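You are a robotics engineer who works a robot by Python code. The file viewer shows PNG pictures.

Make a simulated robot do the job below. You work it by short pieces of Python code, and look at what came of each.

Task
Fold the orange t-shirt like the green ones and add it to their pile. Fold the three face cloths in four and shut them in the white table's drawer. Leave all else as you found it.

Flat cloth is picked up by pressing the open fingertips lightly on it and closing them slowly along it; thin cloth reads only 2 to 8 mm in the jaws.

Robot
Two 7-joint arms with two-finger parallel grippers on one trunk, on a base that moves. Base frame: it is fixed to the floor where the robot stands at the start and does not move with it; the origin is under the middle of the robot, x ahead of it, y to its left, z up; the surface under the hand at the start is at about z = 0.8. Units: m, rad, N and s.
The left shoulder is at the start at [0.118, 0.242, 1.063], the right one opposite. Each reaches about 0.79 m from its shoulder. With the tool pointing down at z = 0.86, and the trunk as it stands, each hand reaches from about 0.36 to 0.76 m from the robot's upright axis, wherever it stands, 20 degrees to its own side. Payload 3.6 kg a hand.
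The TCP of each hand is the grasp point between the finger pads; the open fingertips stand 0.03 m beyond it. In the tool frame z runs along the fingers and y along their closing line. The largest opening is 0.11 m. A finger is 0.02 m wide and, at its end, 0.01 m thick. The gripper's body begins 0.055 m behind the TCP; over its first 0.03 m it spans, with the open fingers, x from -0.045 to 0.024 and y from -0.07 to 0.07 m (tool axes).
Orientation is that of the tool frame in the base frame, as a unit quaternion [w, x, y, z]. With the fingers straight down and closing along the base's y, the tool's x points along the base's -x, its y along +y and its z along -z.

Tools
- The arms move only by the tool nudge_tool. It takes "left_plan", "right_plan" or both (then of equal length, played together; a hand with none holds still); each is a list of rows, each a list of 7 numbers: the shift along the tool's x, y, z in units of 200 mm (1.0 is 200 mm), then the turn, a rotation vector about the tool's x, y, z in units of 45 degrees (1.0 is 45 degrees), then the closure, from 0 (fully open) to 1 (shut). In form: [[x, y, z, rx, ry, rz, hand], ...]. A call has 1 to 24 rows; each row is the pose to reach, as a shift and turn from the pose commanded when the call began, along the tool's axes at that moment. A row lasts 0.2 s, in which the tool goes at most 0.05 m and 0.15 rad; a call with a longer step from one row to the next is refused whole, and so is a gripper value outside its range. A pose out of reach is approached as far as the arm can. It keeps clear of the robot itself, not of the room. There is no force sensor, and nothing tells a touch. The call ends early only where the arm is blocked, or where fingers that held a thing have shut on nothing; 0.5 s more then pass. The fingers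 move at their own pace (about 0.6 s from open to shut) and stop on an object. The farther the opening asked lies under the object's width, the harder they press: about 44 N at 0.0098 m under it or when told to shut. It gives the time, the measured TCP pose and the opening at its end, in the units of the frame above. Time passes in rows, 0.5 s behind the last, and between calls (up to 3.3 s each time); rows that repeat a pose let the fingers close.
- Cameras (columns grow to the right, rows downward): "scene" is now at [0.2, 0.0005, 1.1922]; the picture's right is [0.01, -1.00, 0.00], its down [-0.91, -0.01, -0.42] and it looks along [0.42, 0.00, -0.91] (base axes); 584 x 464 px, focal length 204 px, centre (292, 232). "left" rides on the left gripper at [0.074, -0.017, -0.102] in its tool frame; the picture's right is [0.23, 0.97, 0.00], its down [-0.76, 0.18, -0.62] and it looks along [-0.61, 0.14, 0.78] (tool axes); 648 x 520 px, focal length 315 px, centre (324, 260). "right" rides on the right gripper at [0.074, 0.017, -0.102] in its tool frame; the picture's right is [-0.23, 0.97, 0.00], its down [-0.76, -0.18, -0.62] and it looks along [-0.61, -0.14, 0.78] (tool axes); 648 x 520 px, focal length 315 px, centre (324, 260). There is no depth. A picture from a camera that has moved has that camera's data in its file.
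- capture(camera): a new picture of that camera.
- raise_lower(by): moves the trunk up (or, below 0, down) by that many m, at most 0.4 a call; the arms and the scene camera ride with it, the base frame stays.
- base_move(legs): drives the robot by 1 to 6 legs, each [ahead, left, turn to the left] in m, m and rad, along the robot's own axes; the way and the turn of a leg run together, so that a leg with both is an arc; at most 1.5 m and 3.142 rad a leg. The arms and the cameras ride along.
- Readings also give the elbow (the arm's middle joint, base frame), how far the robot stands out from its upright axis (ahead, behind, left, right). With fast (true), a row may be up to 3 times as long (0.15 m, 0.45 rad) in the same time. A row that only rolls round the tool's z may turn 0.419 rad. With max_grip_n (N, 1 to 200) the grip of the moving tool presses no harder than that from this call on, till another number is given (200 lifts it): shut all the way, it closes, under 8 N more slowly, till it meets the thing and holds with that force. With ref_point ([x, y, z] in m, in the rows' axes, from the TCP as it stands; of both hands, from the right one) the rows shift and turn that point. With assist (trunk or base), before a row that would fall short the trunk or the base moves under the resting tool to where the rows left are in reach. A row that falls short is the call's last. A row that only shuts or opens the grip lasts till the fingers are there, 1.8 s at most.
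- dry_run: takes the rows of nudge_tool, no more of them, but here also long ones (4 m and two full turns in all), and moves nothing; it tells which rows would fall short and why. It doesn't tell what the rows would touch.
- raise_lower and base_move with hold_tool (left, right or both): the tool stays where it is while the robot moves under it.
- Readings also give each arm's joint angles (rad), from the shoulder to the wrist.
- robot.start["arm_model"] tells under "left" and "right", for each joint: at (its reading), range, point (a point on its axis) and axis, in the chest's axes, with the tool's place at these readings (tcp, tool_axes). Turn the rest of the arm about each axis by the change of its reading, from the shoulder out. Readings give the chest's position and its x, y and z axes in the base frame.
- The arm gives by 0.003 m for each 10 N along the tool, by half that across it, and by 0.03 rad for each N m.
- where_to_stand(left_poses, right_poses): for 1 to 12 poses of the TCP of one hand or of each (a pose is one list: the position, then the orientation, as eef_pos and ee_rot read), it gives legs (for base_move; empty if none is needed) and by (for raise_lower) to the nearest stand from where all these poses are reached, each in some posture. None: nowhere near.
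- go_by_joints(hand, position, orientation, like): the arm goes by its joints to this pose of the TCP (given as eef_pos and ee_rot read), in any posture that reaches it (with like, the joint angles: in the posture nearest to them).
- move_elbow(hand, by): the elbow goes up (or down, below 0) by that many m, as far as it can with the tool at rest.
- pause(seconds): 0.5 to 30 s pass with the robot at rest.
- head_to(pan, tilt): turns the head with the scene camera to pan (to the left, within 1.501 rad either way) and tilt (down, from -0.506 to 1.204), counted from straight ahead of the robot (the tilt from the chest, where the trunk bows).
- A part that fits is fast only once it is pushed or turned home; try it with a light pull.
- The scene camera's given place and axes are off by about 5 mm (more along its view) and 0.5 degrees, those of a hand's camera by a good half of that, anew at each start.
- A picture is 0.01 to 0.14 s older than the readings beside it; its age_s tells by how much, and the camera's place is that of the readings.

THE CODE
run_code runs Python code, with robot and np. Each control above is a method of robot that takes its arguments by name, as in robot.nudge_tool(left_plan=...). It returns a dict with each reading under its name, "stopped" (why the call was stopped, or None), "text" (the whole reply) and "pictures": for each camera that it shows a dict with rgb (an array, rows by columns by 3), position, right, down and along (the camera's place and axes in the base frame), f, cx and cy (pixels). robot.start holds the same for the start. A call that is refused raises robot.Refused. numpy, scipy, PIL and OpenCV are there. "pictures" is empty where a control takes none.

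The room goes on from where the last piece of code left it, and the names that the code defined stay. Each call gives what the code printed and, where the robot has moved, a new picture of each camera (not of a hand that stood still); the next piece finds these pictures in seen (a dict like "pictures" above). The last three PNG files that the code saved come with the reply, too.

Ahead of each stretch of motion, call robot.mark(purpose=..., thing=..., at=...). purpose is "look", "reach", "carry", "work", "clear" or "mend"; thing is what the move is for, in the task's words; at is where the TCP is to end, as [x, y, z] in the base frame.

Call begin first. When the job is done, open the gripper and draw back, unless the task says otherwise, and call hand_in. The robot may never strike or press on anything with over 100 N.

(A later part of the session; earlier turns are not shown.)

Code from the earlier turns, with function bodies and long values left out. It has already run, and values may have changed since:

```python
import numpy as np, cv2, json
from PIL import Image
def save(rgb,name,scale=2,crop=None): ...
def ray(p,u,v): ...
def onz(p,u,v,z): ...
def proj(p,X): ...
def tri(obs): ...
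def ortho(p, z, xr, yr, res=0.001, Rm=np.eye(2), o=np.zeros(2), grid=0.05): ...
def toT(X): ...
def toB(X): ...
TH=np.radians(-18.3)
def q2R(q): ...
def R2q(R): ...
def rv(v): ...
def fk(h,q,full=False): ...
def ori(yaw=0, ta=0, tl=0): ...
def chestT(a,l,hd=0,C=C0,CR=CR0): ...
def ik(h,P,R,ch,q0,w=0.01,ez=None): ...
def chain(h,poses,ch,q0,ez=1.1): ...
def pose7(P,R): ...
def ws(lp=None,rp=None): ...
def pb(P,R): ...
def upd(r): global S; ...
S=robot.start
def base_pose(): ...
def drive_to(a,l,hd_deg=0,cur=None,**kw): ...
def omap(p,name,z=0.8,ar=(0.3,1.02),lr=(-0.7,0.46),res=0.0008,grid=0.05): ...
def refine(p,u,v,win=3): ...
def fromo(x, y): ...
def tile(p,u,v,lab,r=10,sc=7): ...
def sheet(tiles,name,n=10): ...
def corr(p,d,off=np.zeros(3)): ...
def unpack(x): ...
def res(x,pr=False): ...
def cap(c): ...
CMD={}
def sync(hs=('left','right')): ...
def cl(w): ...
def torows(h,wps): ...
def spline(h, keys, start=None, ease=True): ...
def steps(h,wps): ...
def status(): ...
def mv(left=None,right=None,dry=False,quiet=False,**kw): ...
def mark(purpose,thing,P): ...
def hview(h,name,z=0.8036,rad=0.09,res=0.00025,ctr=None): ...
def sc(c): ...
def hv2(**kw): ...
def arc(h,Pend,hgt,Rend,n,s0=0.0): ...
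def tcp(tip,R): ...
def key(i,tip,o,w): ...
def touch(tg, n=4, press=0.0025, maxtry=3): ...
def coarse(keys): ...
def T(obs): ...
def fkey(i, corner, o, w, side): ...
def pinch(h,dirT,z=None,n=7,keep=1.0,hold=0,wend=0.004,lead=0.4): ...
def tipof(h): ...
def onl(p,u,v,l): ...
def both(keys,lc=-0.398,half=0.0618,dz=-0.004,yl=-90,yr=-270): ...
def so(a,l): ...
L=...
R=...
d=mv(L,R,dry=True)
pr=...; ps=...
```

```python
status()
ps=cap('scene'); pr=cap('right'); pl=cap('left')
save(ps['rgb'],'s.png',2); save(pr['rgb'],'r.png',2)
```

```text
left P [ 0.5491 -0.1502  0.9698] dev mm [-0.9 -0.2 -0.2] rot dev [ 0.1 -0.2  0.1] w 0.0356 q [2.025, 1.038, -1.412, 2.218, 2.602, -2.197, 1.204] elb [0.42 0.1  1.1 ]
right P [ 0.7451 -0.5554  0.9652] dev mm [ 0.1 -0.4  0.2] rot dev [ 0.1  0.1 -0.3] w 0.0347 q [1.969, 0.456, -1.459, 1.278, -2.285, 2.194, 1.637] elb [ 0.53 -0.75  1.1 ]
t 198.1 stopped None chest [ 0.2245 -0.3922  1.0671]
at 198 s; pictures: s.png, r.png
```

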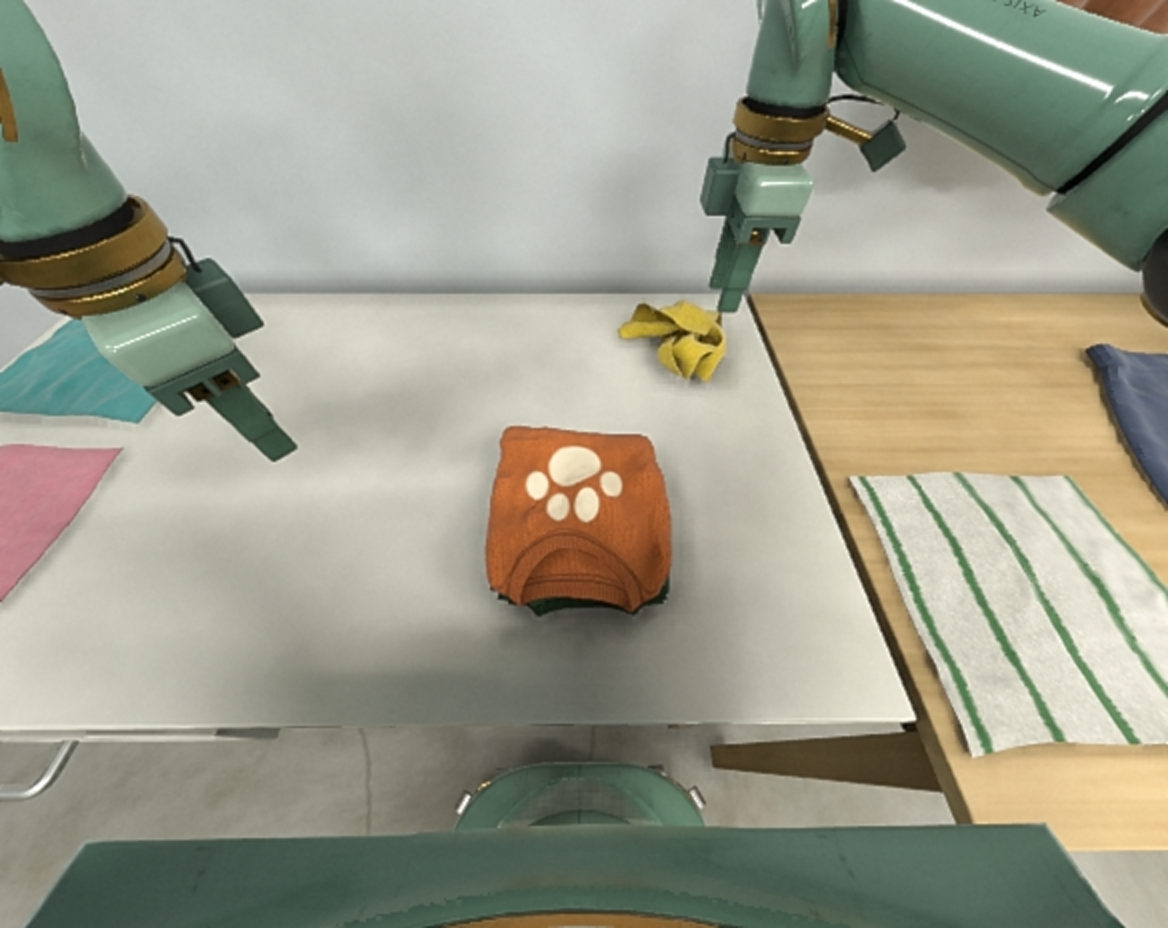

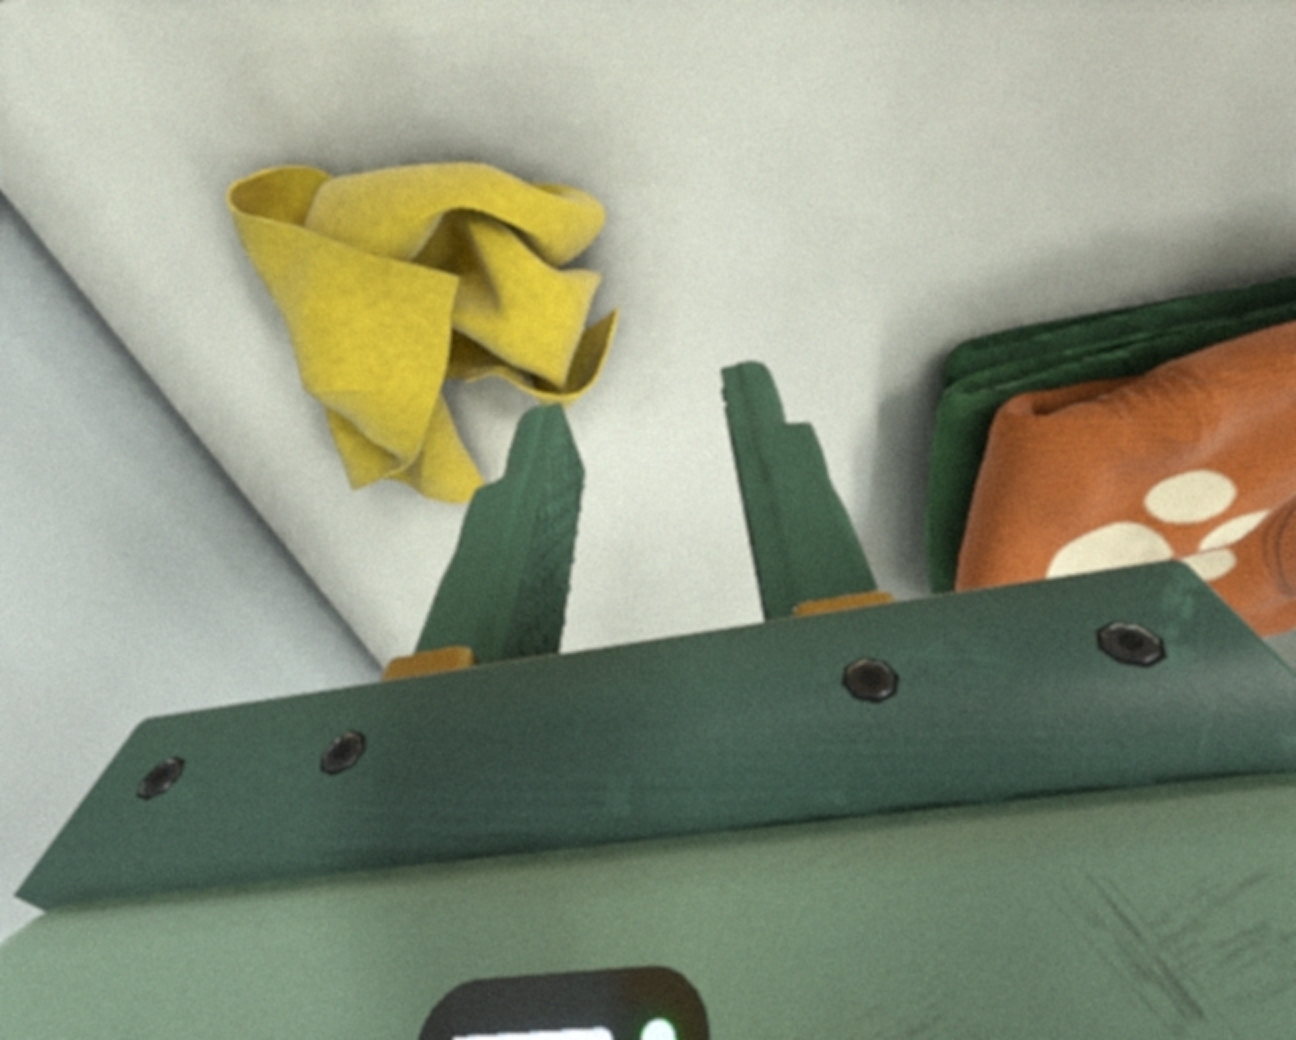

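```python
omap(pr,'m.png',z=0.838,ar=(0.72,0.96),lr=(-0.68,-0.42),res=0.0003,grid=0.02)
save(ps['rgb'],'s.png',10,(295,135,385,200))
for nm,(u,v) in dict(A=(229,138.5),e1=(152,112),e2=(222,190),e3=(205,232)).items():
    print(nm,toT(onz(pr,u,v,0.838)))
print(toT(pr['position']))
```

```text
A [ 0.81   -0.5728  0.838 ]
e1 [ 0.8522 -0.6005  0.838 ]
e2 [ 0.8314 -0.538   0.838 ]
e3 [ 0.8619 -0.5056  0.838 ]
[ 0.7299 -0.6258  1.0614]
at 198 s; pictures: m.png, s.png
```

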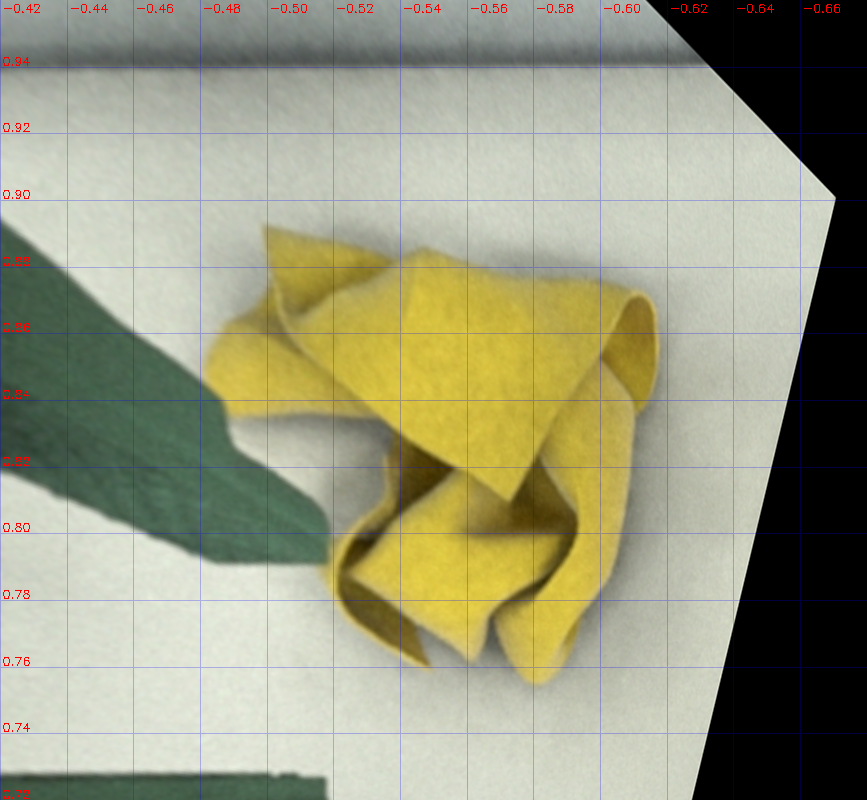

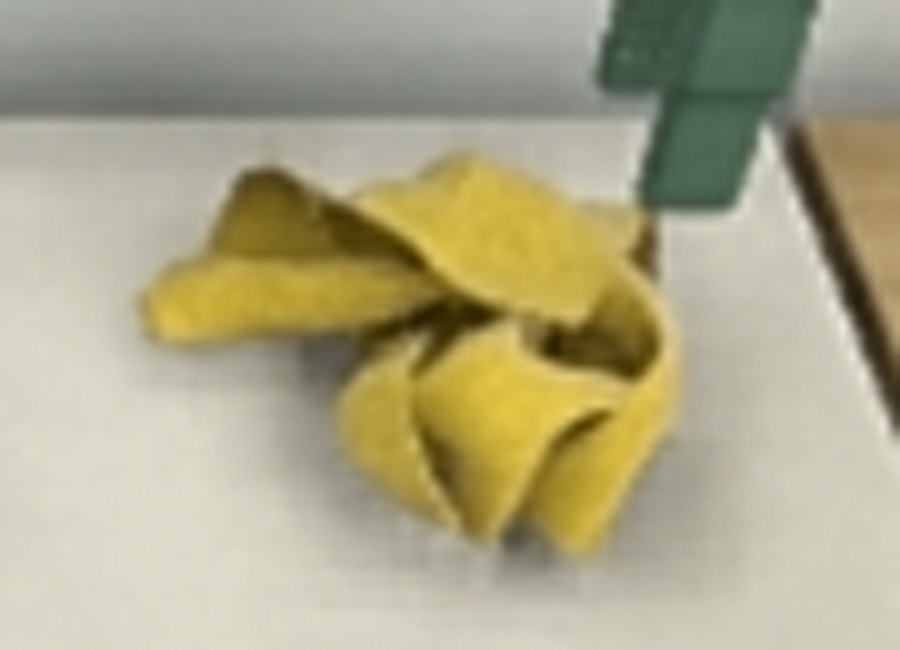

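```python
pr_old=pr
mark('reach','yellow face cloth',(0.805,-0.572,0.855))
R=spline('right',[key(4,(0.775,-0.565,0.905),(-270,22,0),0.032),key(8,(0.802,-0.572,0.856),(-270,42,0),0.030)])
r=mv(right=R,dry=True)
if 'every row is in reach' in r['text']:
    mv(right=R)
    pr=cap('right'); ps=cap('scene'); save(pr['rgb'],'r.png',2); save(ps['rgb'],'s.png',8,(295,115,405,215))
```

```text
right 8 max step [0.018 0.096]
every row is in reach
left P [ 0.5492 -0.1501  0.9697] dev mm [-0.8 -0.1 -0.3] rot dev [ 0.1 -0.2  0.4] w 0.0356 q [2.028, 1.038, -1.414, 2.218, 2.606, -2.197, 1.206] elb [0.42 0.1  1.1 ]
right P [ 0.7822 -0.5719  0.8772] dev mm [ 0.3  0.1 -1.1] rot dev [ 0.  -0.1  0.1] w 0.0317 q [1.658, 0.705, -1.454, 1.806, -2.827, 1.515, 2.313] elb [ 0.5  -0.81  1.02]
t 200.7 stopped None chest [ 0.2246 -0.3922  1.0664]
at 201 s; pictures: scene, right, r.png, s.png
```

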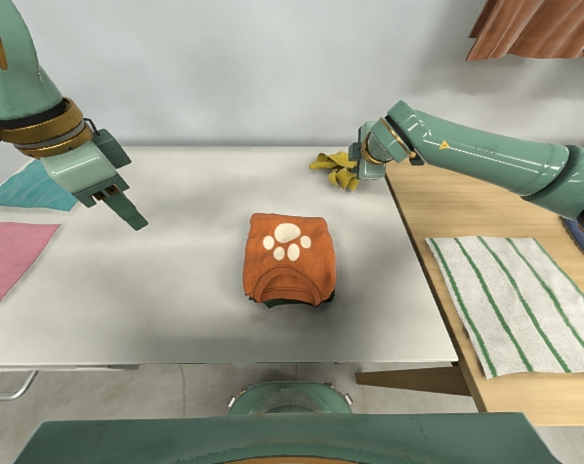

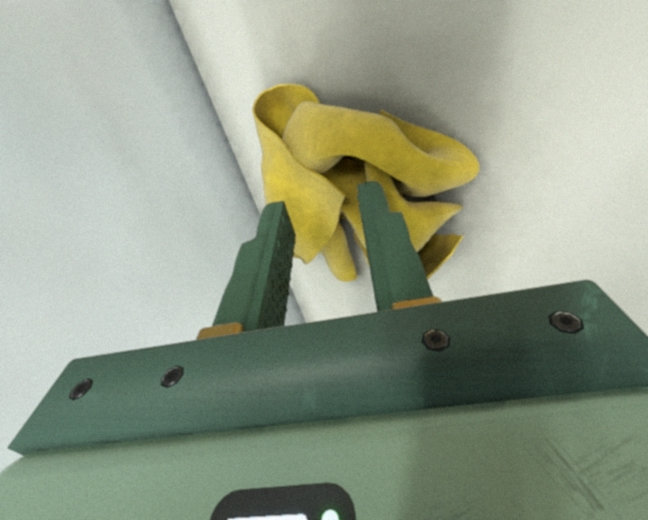

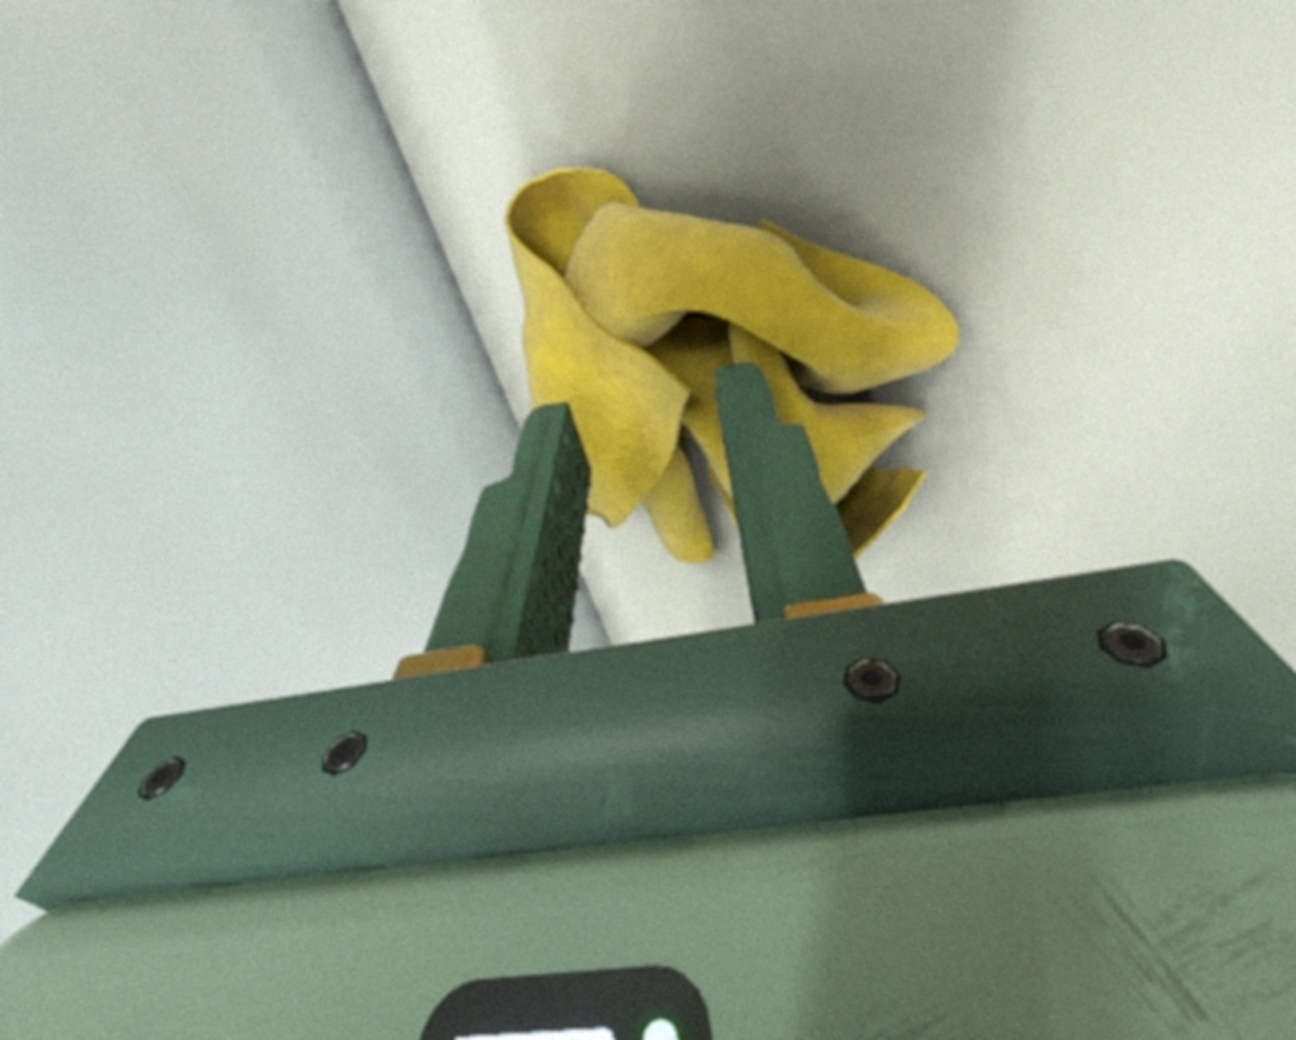

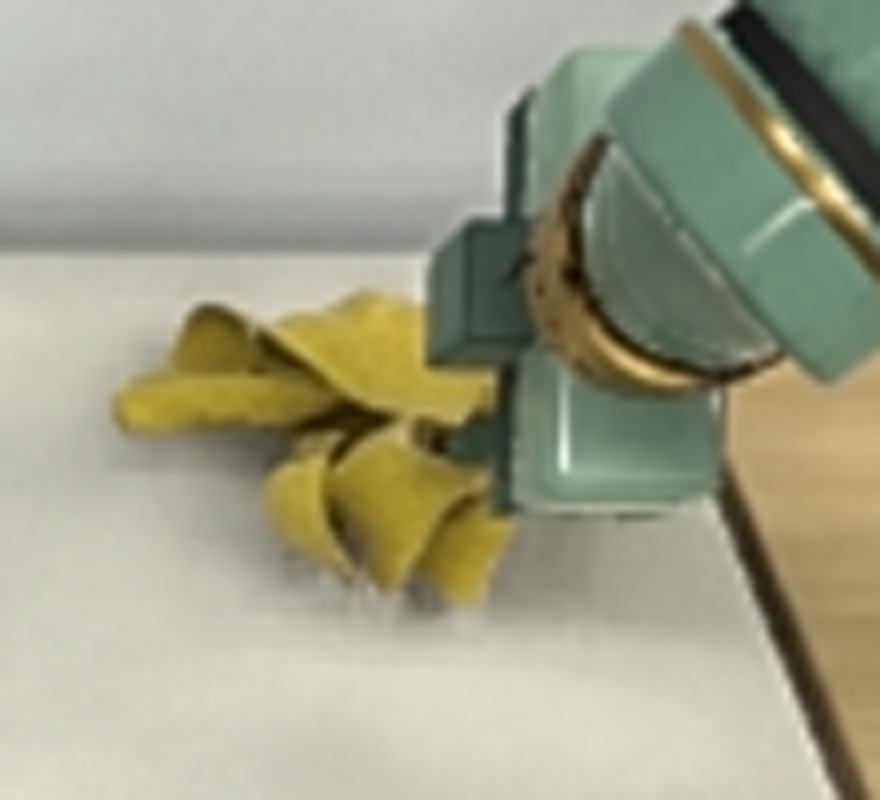

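```python
print('A',T([(pr_old,229,138.5),(pr,345.5,195.5)]))
print('cornerB',T([(pr_old,309,154),(pr,461.5,235.5)]))
print('cornerC',T([(pr_old,299,136.5),(pr,462,206)]))
print('loop',T([(pr_old,115,98),(pr,254,105)]))
# fingertip corners as told, projected in the picture
P,Rm,g=CMD['right'];P=toT(S['right_eef_pos']);w=S['right_grip_width']
im=cv2.resize(pr['rgb'],None,fx=3,fy=3,interpolation=cv2.INTER_CUBIC).copy()
for sy in(-1,1):
    for sx in(-1,1):
        X=P+Rm@np.array([0.01*sx,sy*w/2,0.03]); u=proj(pr,toB(X))*3+1; cv2.circle(im,(int(u[0]),int(u[1])),4,(255,0,0),-1); print(X)
Image.fromarray(im[200:1000,600:1500]).save('r.png')
```

```text
A (array([ 0.8092, -0.5703,  0.8358]), [array([3.2, 2.3]), array([-3.2, -3.9])])
cornerB (array([ 0.762 , -0.5377,  0.8059]), [array([1.4, 0.5]), array([-1.9, -1.6])])
cornerC (array([ 0.7667, -0.55  ,  0.7972]), [array([2.4, 1. ]), array([-3.1, -2.7])])
loop (array([ 0.8795, -0.6107,  0.8228]), [array([2.7, 2.8]), array([-2.1, -3.5])])
[ 0.8141 -0.5619  0.8655]
[ 0.8141 -0.5819  0.8655]
[ 0.7905 -0.5619  0.8443]
[ 0.7905 -0.5819  0.8443]
at 201 s; pictures: r.png
```

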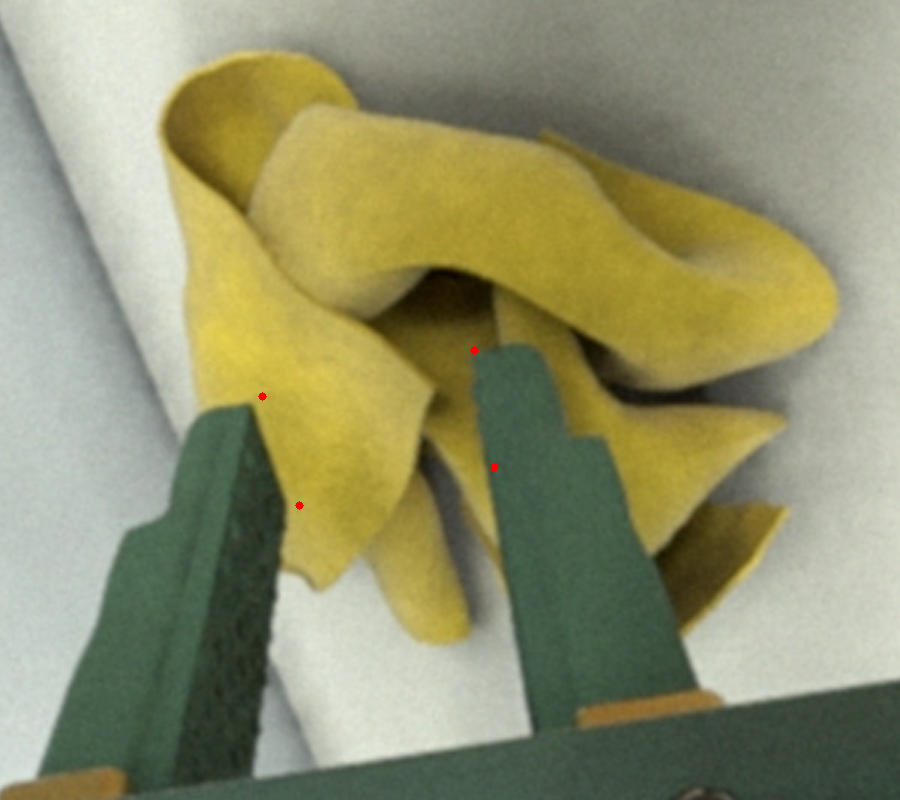

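```python
mark('reach','yellow face cloth',(0.804,-0.569,0.856))
o=(-270,42,0)
R=spline('right',[key(2,(0.809,-0.571,0.839),o,0.030),key(4,(0.823,-0.569,0.833),o,0.030),key(8,(0.824,-0.569,0.833),o,0.0)])
R+=[R[-1]]
mv(right=R)
pr=cap('right'); ps=cap('scene'); save(pr['rgb'],'r.png',3,(150,40,550,360)); save(ps['rgb'],'s.png',8,(295,115,405,215))
```

```text
left P [ 0.5492 -0.1501  0.9697] dev mm [-0.8 -0.1 -0.3] rot dev [ 0.1 -0.2  0.4] w 0.0356 q [2.028, 1.038, -1.414, 2.218, 2.606, -2.197, 1.206] elb [0.42 0.1  1.1 ]
right P [ 0.8043 -0.5694  0.8549] dev mm [ 0.3 -0.4 -0.4] rot dev [-0.   0.1 -0. ] w 0.0013 q [1.611, 0.651, -1.445, 1.684, -2.829, 1.442, 2.297] elb [ 0.5 -0.8  1. ]
t 203.3 stopped None chest [ 0.2245 -0.3922  1.0664]
at 203 s; pictures: scene, right, r.png, s.png
```

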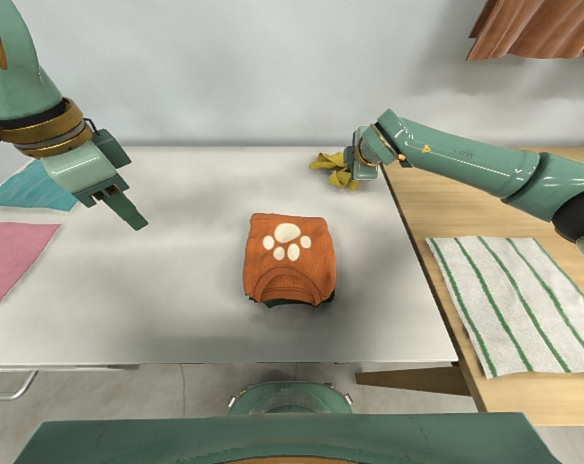

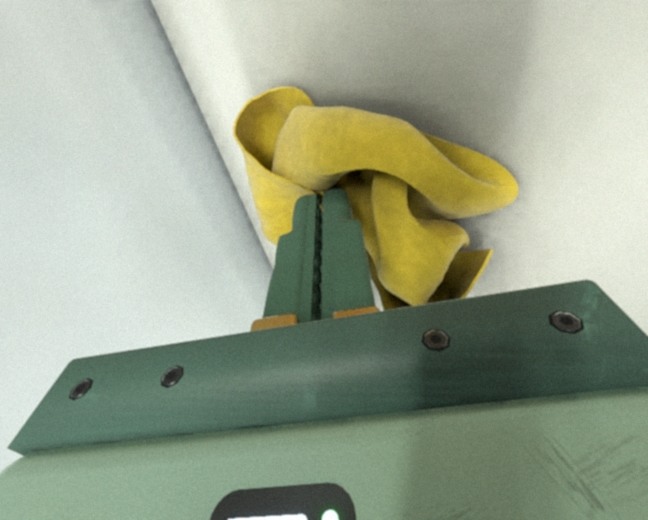

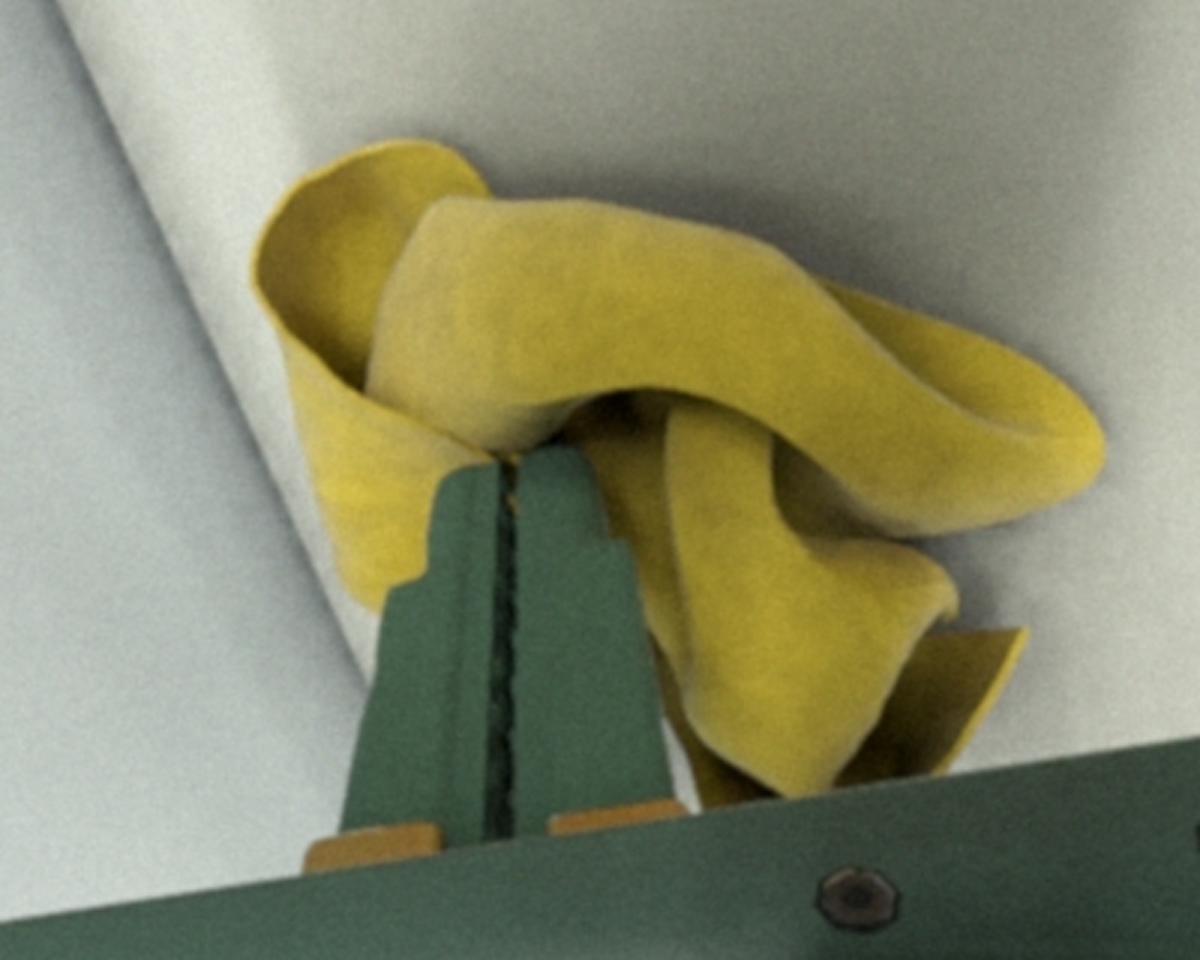

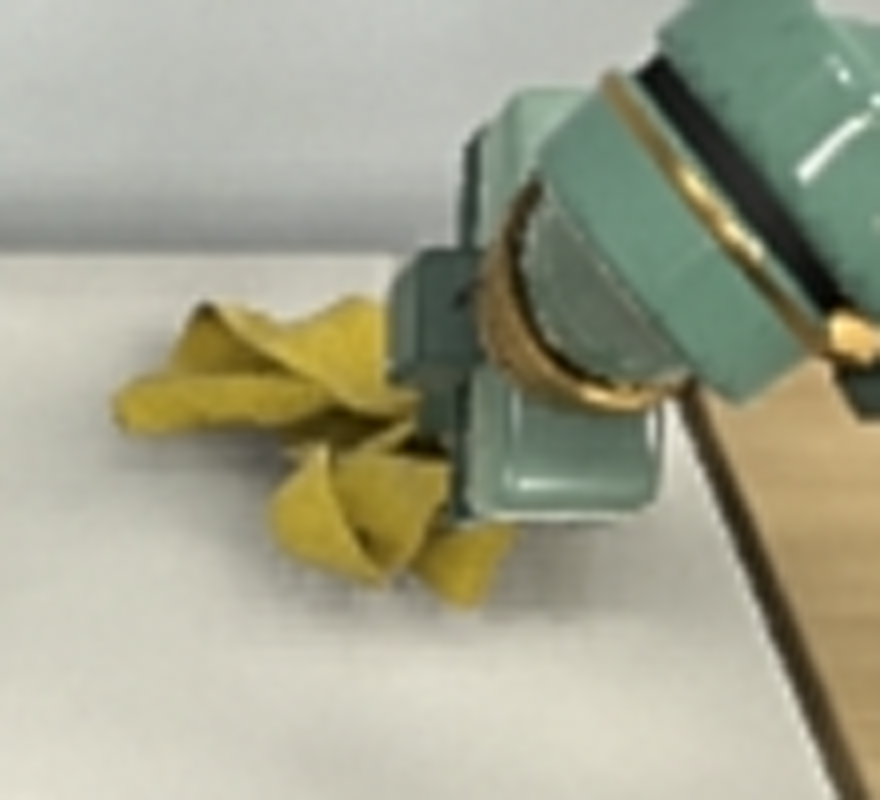

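```python
mark('carry','yellow face cloth',(0.73,-0.42,1.21))
R=spline('right',[key(5,(0.815,-0.555,0.96),(-270,40,0),0.0),key(14,(0.755,-0.42,1.19),(-270,40,0),0.0)])
r=mv(right=R,dry=True)
if 'every row is in reach' in r['text']:
    mv(right=R)
    pr=cap('right'); ps=cap('scene'); pl=cap('left'); save(pr['rgb'],'r.png',1.5); save(ps['rgb'],'s.png',2)
```

```text
right 14 max step [0.038 0.007]
every row is in reach
left P [ 0.549  -0.1499  0.9697] dev mm [-1.   0.1 -0.3] rot dev [ 0.1 -0.2  0.4] w 0.0356 q [2.025, 1.037, -1.414, 2.218, 2.602, -2.196, 1.204] elb [0.42 0.1  1.1 ]
right P [ 0.7353 -0.4203  1.2131] dev mm [-0.5 -0.3  0.1] rot dev [-0.1 -0.2  0.1] w 0.0013 q [2.423, 0.171, -1.407, 1.26, -2.426, 2.051, 1.951] elb [ 0.5  -0.66  1.24]
t 206.5 stopped None chest [ 0.224  -0.3919  1.0674]
at 207 s; pictures: scene, right, r.png, s.png
```

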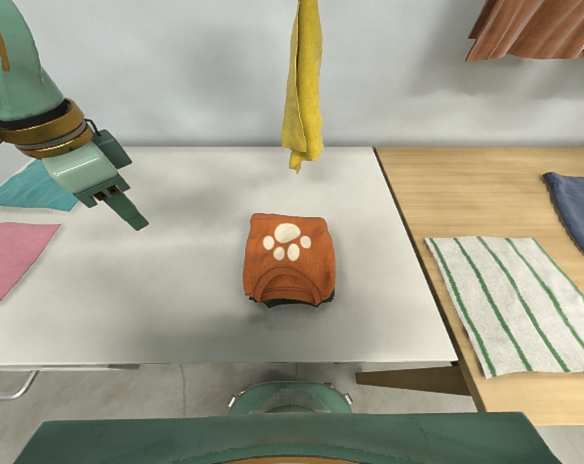

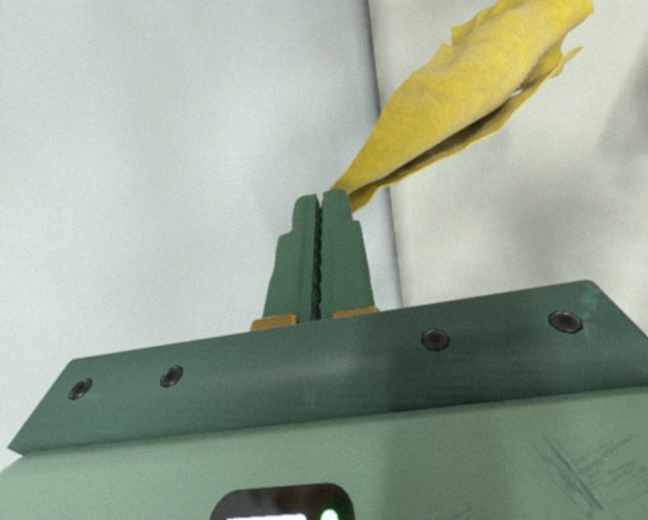

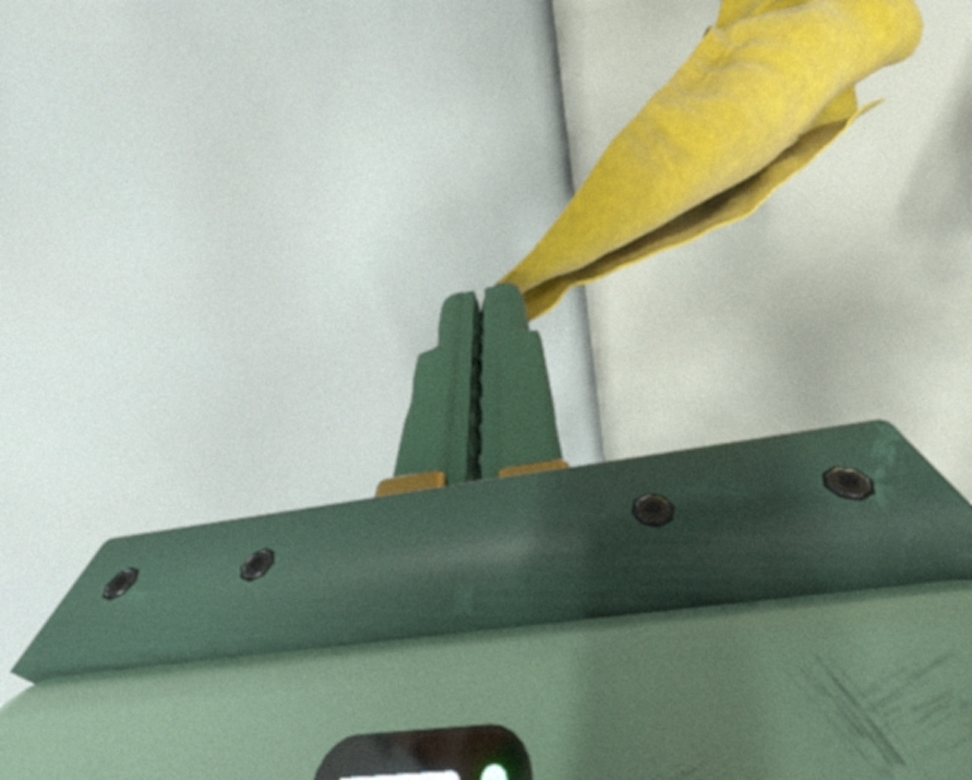

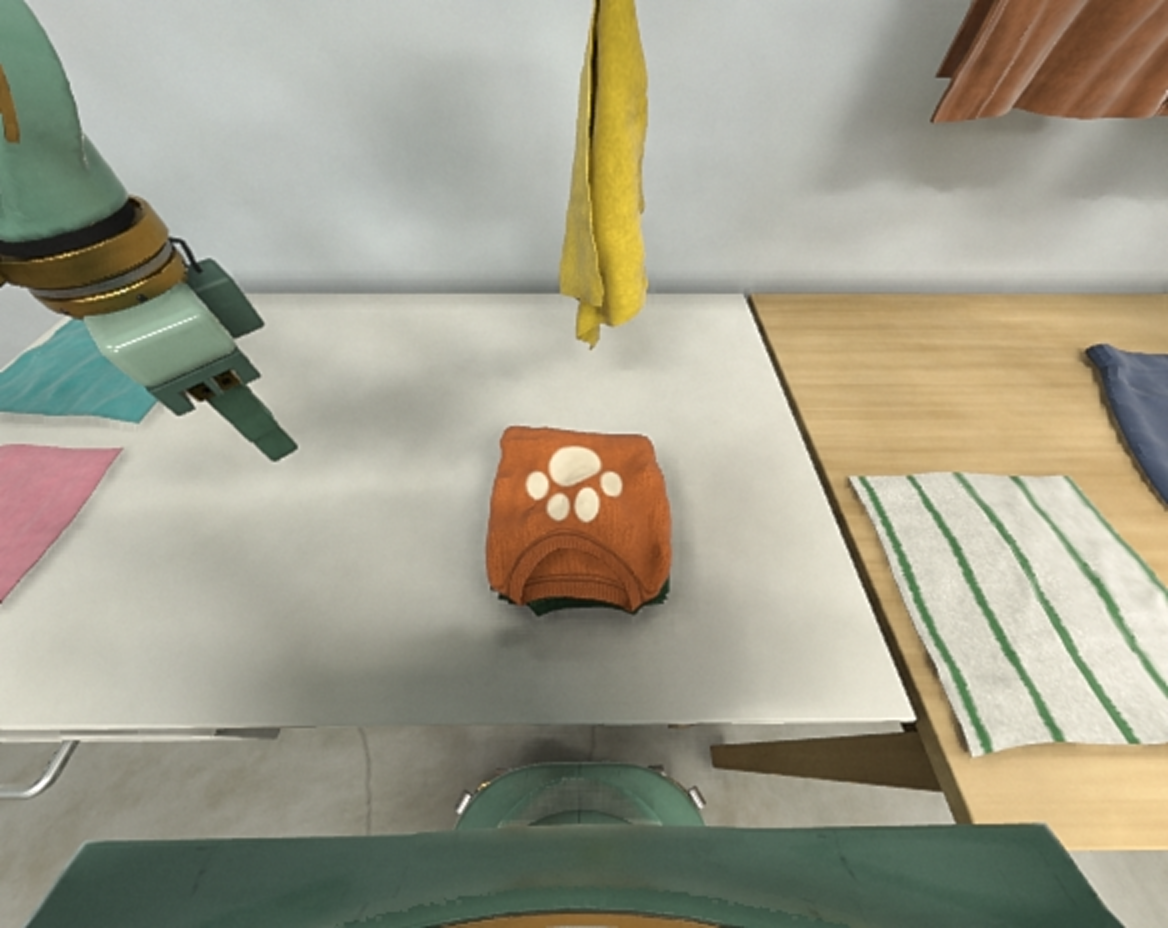

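```python
save(ps['rgb'],'s.png',6,(255,0,355,185)); save(pr['rgb'],'r.png',4,(400,0,620,200)); save(pl['rgb'],'l.png',1.5)
print(T([(ps,301,153),(pr,583,46)]))
print(toT(ps['position']))
```

```text
(array([ 0.7048, -0.424 ,  0.9528]), [array([2. , 0.7]), array([-3.3,  7.1])])
[ 0.3384 -0.397   1.1974]
at 207 s; pictures: s.png, r.png, l.png
```

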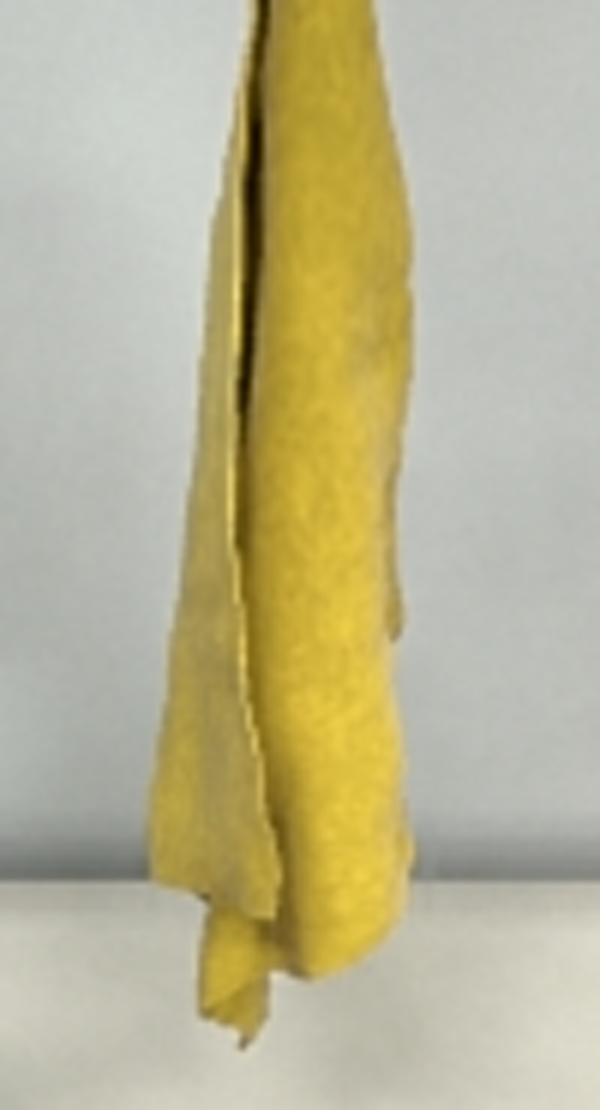

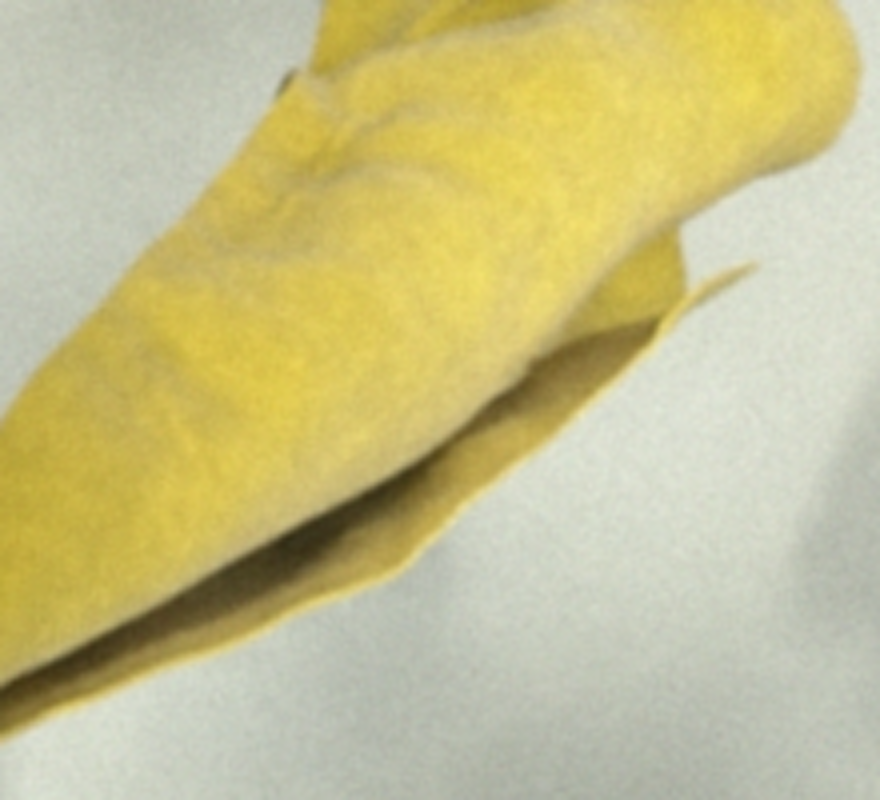

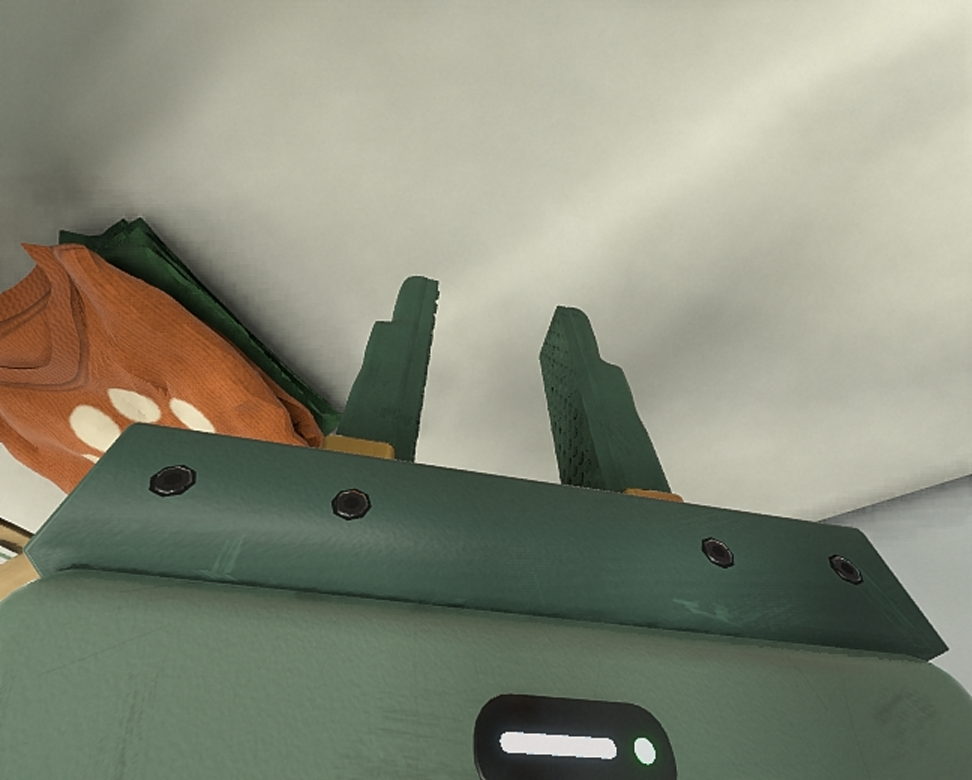

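```python
print('B',T([(ps,301.3,153),(pr,588.7,66)]))
print('fold',T([(ps,280,146.7),(pr,532.5,90)]))
for u,v in[(301.3,153),(290,150),(280,146.7)]:
    for a in(0.70,0.72,0.74,0.76,0.78):
        o,d=ray(ps,u,v);o=toT(o);d=toT(d);X=o+d*(a-o[0])/d[0]; print((u,v),X,np.round((proj(pr,toB(X))-[400,0])*4),round(np.linalg.norm(X-tipof('right')),3))
print([j['range'] for j in robot.start['arm_model']['left']['joints']] if 'joints' in robot.start['arm_model']['left'] else robot.start['arm_model']['left'])
```

```text
B (array([ 0.6963, -0.4184,  0.9605]), [array([-0.8, -0.3]), array([ 1.3, -2.6])])
fold (array([ 0.7353, -0.3871,  0.9448]), [array([5. , 1.8]), array([-5.1, 14.4])])
(301.3, 153) [ 0.7    -0.4201  0.9574] [740. 240.] 0.239
(301.3, 153) [ 0.72   -0.4214  0.9442] [628. 227.] 0.248
(301.3, 153) [ 0.74   -0.4227  0.9309] [532. 216.] 0.26
(301.3, 153) [ 0.76   -0.4239  0.9176] [448. 206.] 0.272
(301.3, 153) [ 0.78   -0.4252  0.9043] [374. 197.] 0.287
(290, 150) [ 0.7    -0.3977  0.964 ] [700. 386.] 0.234
(290, 150) [ 0.72   -0.3978  0.9511] [594. 370.] 0.242
(290, 150) [ 0.74   -0.3978  0.9382] [502. 356.] 0.253
(290, 150) [ 0.76   -0.3978  0.9253] [422. 344.] 0.266
(290, 150) [ 0.78   -0.3979  0.9124] [351. 334.] 0.28
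(280, 146.7) [ 0.7    -0.3785  0.9711] [667. 504.] 0.23
(280, 146.7) [ 0.72   -0.3775  0.9586] [565. 486.] 0.238
(280, 146.7) [ 0.74   -0.3764  0.9461] [476. 470.] 0.248
(280, 146.7) [ 0.76   -0.3754  0.9335] [399. 457.] 0.26
(280, 146.7) [ 0.78   -0.3744  0.921 ] [331. 445.] 0.274
{'at': [1.97397, 0.82816, -1.46293, 2.13908, 2.46406, -2.08462, 2.03505], 'range': [[-1.15192, 2.96706], [-0.40143, 2.56563], [-2.56563, 2.56563], [0.03491, 2.51327], [-2.86234, 2.86234], [-2.86234, 2.86234], [-3.00197, 3.00197]], 'point': [[0.0193, 0.1737, 0.0001], [0.0193, 0.2417, 0.0001], [0.0775, 0.3107, 0.025], [0.2317, 0.452, 0.0943], [0.275, 0.3708, 0.1238], [0.3137, 0.1821, 0.1596], [0.3286, 0.1819, 0.1067]], 'axis': [[0.0, -1.0, 0.0], [-0.393, 0.0, 0.9195], [-0.6219, -0.7367, -0.2657], [0.4636, -0.0728, -0.883], [-0.1972, 0.9631, -0.183], [-0.8804, 0.3902, 0.2696], [-0.2715, 0.0043, 0.9624]], 'slides': [False, False, False, False, False, False, False], 'tcp': [0.3653, 0.1813, -0.0233], 'tool_axes': [[-0.9624, 0.0004, -0.2715], [0.0016, 1.0, -0.0041], [0.2715, -0.0043, -0.9624]]}
at 207 s; pictures: none, as the robot has not moved
```

```python
ch=chestT(0.03,-0.08)
qL=S['left_joint angles'];qR=S['right_joint angles']
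def TP(tip,o): return (tuple(np.round(tcp(tip,ori(*o)),3)),o)
chain('left',[TP((0.45,0.1,0.94),(-45,0,0)),TP((0.5,0.0,0.96),(-20,35,0)),TP((0.55,-0.1,0.98),(0,65,0)),TP((0.62,-0.105,0.96),(0,72,0)),TP((0.56,-0.0,1.02),(-30,40,0)),TP((0.5,0.05,1.1),(-90,0,0))],ch,qL,ez=1.05)
print()
chain('left',[TP((0.62,-0.105,0.96),(0,72,0)),TP((0.5,-0.05,1.02),(0,40,0)),TP((0.40,0.05,1.1),(0,0,0)),TP((0.39,0.11,1.06),(0,0,0)),TP((0.39,-0.16,0.82),(0,0,40)),TP((0.39,-0.04,0.92),(0,0,0)),TP((0.39,0.08,0.82),(0,0,-40))],ch,qL,ez=1.05)
print()
chain('right',[TP((0.66,-0.108,1.19),(-270,40,0)),TP((0.64,0.0,1.15),(-225,20,0)),TP((0.63,0.11,1.06),(-180,0,0)),TP((0.63,-0.16,0.82),(-180,0,40)),TP((0.63,-0.04,0.92),(-180,0,0)),TP((0.63,0.08,0.82),(-180,0,-40))],ch,qR,ez=1.1)
```

```text
left (np.float64(0.45), np.float64(0.1), np.float64(0.97)) (-45, 0, 0) [ 1.82  0.8  -1.18  2.21  2.69 -2.4   1.56] err 0.000 0.0 [0.39 0.37 1.07]
left (np.float64(0.483), np.float64(0.0), np.float64(0.985)) (-20, 35, 0) [ 1.81  0.44 -1.23  2.34  2.23 -2.62  2.44] err 0.000 0.0 [0.44 0.27 1.06]
left (np.float64(0.523), np.float64(-0.1), np.float64(0.993)) (0, 65, 0) [ 1.8   0.11 -1.5   2.17  1.71 -2.82  2.97] err 0.000 0.0 [0.46 0.17 1.05]
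left (np.float64(0.591), np.float64(-0.105), np.float64(0.969)) (0, 72, 0) [ 1.82  0.15 -1.66  1.99  1.1  -2.27  2.56] err 0.000 0.0 [0.46 0.18 1.05]
left (np.float64(0.541), np.float64(-0.0), np.float64(1.043)) (-30, 40, 0) [ 1.83  0.41 -1.1   2.14  2.17 -2.67  2.05] err 0.000 0.0 [0.44 0.26 1.07]
left (np.float64(0.5), np.float64(0.05), np.float64(1.13)) (-90, 0, 0) [ 2.56  0.58 -1.68  1.74  2.83 -2.07  0.31] err 0.011 5.7 [0.36 0.31 1.24]

left (np.float64(0.591), np.float64(-0.105), np.float64(0.969)) (0, 72, 0) [ 1.81  0.15 -1.65  1.99  1.1  -2.28  2.55] err 0.000 0.0 [0.46 0.18 1.05]
left (np.float64(0.481), np.float64(-0.05), np.float64(1.043)) (0, 40, 0) [ 1.97  0.25 -1.21  2.2   2.41 -2.77  2.97] err 0.000 0.0 [0.45 0.21 1.11]
left (np.float64(0.4), np.float64(0.05), np.float64(1.13)) (0, 0, 0) [ 2.73  0.69 -1.69  2.12  2.83 -1.85  1.99] err 0.024 9.5 [0.31 0.34 1.26]
left (np.float64(0.39), np.float64(0.11), np.float64(1.09)) (0, 0, 0) [ 2.94  0.85 -2.    2.26  2.83 -1.77  1.79] err 0.017 5.7 [0.26 0.38 1.26]
left (np.float64(0.39), np.float64(-0.179), np.float64(0.843)) (0, 0, 40) [ 1.77 -0.37 -1.71  1.4   2.83 -2.72  2.97] err 0.021 6.2 [0.43 0.02 1.04]
left (np.float64(0.39), np.float64(-0.04), np.float64(0.95)) (0, 0, 0) [ 1.75  0.29 -1.2   2.2   2.64 -2.44  2.86] err 0.000 0.0 [0.45 0.23 1.04]
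left (np.float64(0.39), np.float64(0.099), np.float64(0.843)) (0, 0, -40) [ 1.42  1.36 -1.43  2.45  1.97 -1.01  1.19] err 0.000 0.0 [0.23 0.46 1.03]

right (np.float64(0.641), np.float64(-0.108), np.float64(1.213)) (-270, 40, 0) [ 2.26  0.12 -1.14  1.25 -2.83  2.32  1.73] err 0.000 0.0 [ 0.43 -0.33  1.2 ]
right (np.float64(0.63), np.float64(0.0), np.float64(1.178)) (-225, 20, 0) [ 2.44 -0.37 -1.48  0.4  -2.27  2.21  0.79] err 0.002 0.5 [ 0.38 -0.18  1.22]
right (np.float64(0.63), np.float64(0.11), np.float64(1.09)) (-180, 0, 0) [ 2.28 -0.37 -1.57  0.59 -1.86  1.93  0.38] err 0.050 13.5 [ 0.4  -0.18  1.18]
right (np.float64(0.63), np.float64(-0.179), np.float64(0.843)) (-180, 0, 40) [ 1.93  0.61 -1.95  1.45 -1.06  0.96  0.2 ] err 0.000 0.0 [ 0.42 -0.48  1.07]
right (np.float64(0.63), np.float64(-0.04), np.float64(0.95)) (-180, 0, 0) [ 2.11 -0.09 -1.78  0.92 -1.83  1.88  0.38] err 0.000 0.0 [ 0.45 -0.26  1.14]
right (np.float64(0.63), np.float64(0.099), np.float64(0.843)) (-180, 0, -40) [ 1.75 -0.37 -1.57  0.85 -2.77  2.21  0.34] err 0.089 24.0 [ 0.43 -0.18  1.03]
at 207 s; pictures: none, as the robot has not moved
```

```python
print([ (k,S[k]) for k in S if 'stand' in k or 'out' in k])
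mark('carry','yellow face cloth',(0.50,-0.06,1.21))
print(base_pose()-TH)
r=upd(robot.base_move(legs=[[-0.05,0.17,0.0],[-0.185,0.19,0.0]]))
print(r['stopped'],toT(list(r['robot x, y, heading'][:2])+[0]),np.degrees(base_pose()-TH))
sync(); status()
pr=cap('right'); ps=cap('scene'); save(pr['rgb'],'r.png',4,(400,0,620,200)); save(ps['rgb'],'s.png',2)
```

```text
[("right joints allow a turn about the tool's z of", [1.222, -5.061]), ('stands out', [0.63, 0.32, 0.56, 0.34])]
-0.0004263279287119448
None [-0.1072 -0.0325  0.    ] -0.09146332408316
left P [0.3174 0.2065 0.9692] dev mm [0. 0. 0.] rot dev [0. 0. 0.] w 0.0356 q [2.025, 1.038, -1.414, 2.218, 2.602, -2.196, 1.204] elb [0.19 0.46 1.1 ]
right P [ 0.5041 -0.0645  1.2115] dev mm [0. 0. 0.] rot dev [0. 0. 0.] w 0.0013 q [2.421, 0.171, -1.403, 1.255, -2.421, 2.051, 1.95] elb [ 0.27 -0.3   1.23]
t 210.3 stopped None chest [-0.0076 -0.0353  1.0673]
at 210 s; pictures: scene, right, left, r.png, s.png
```

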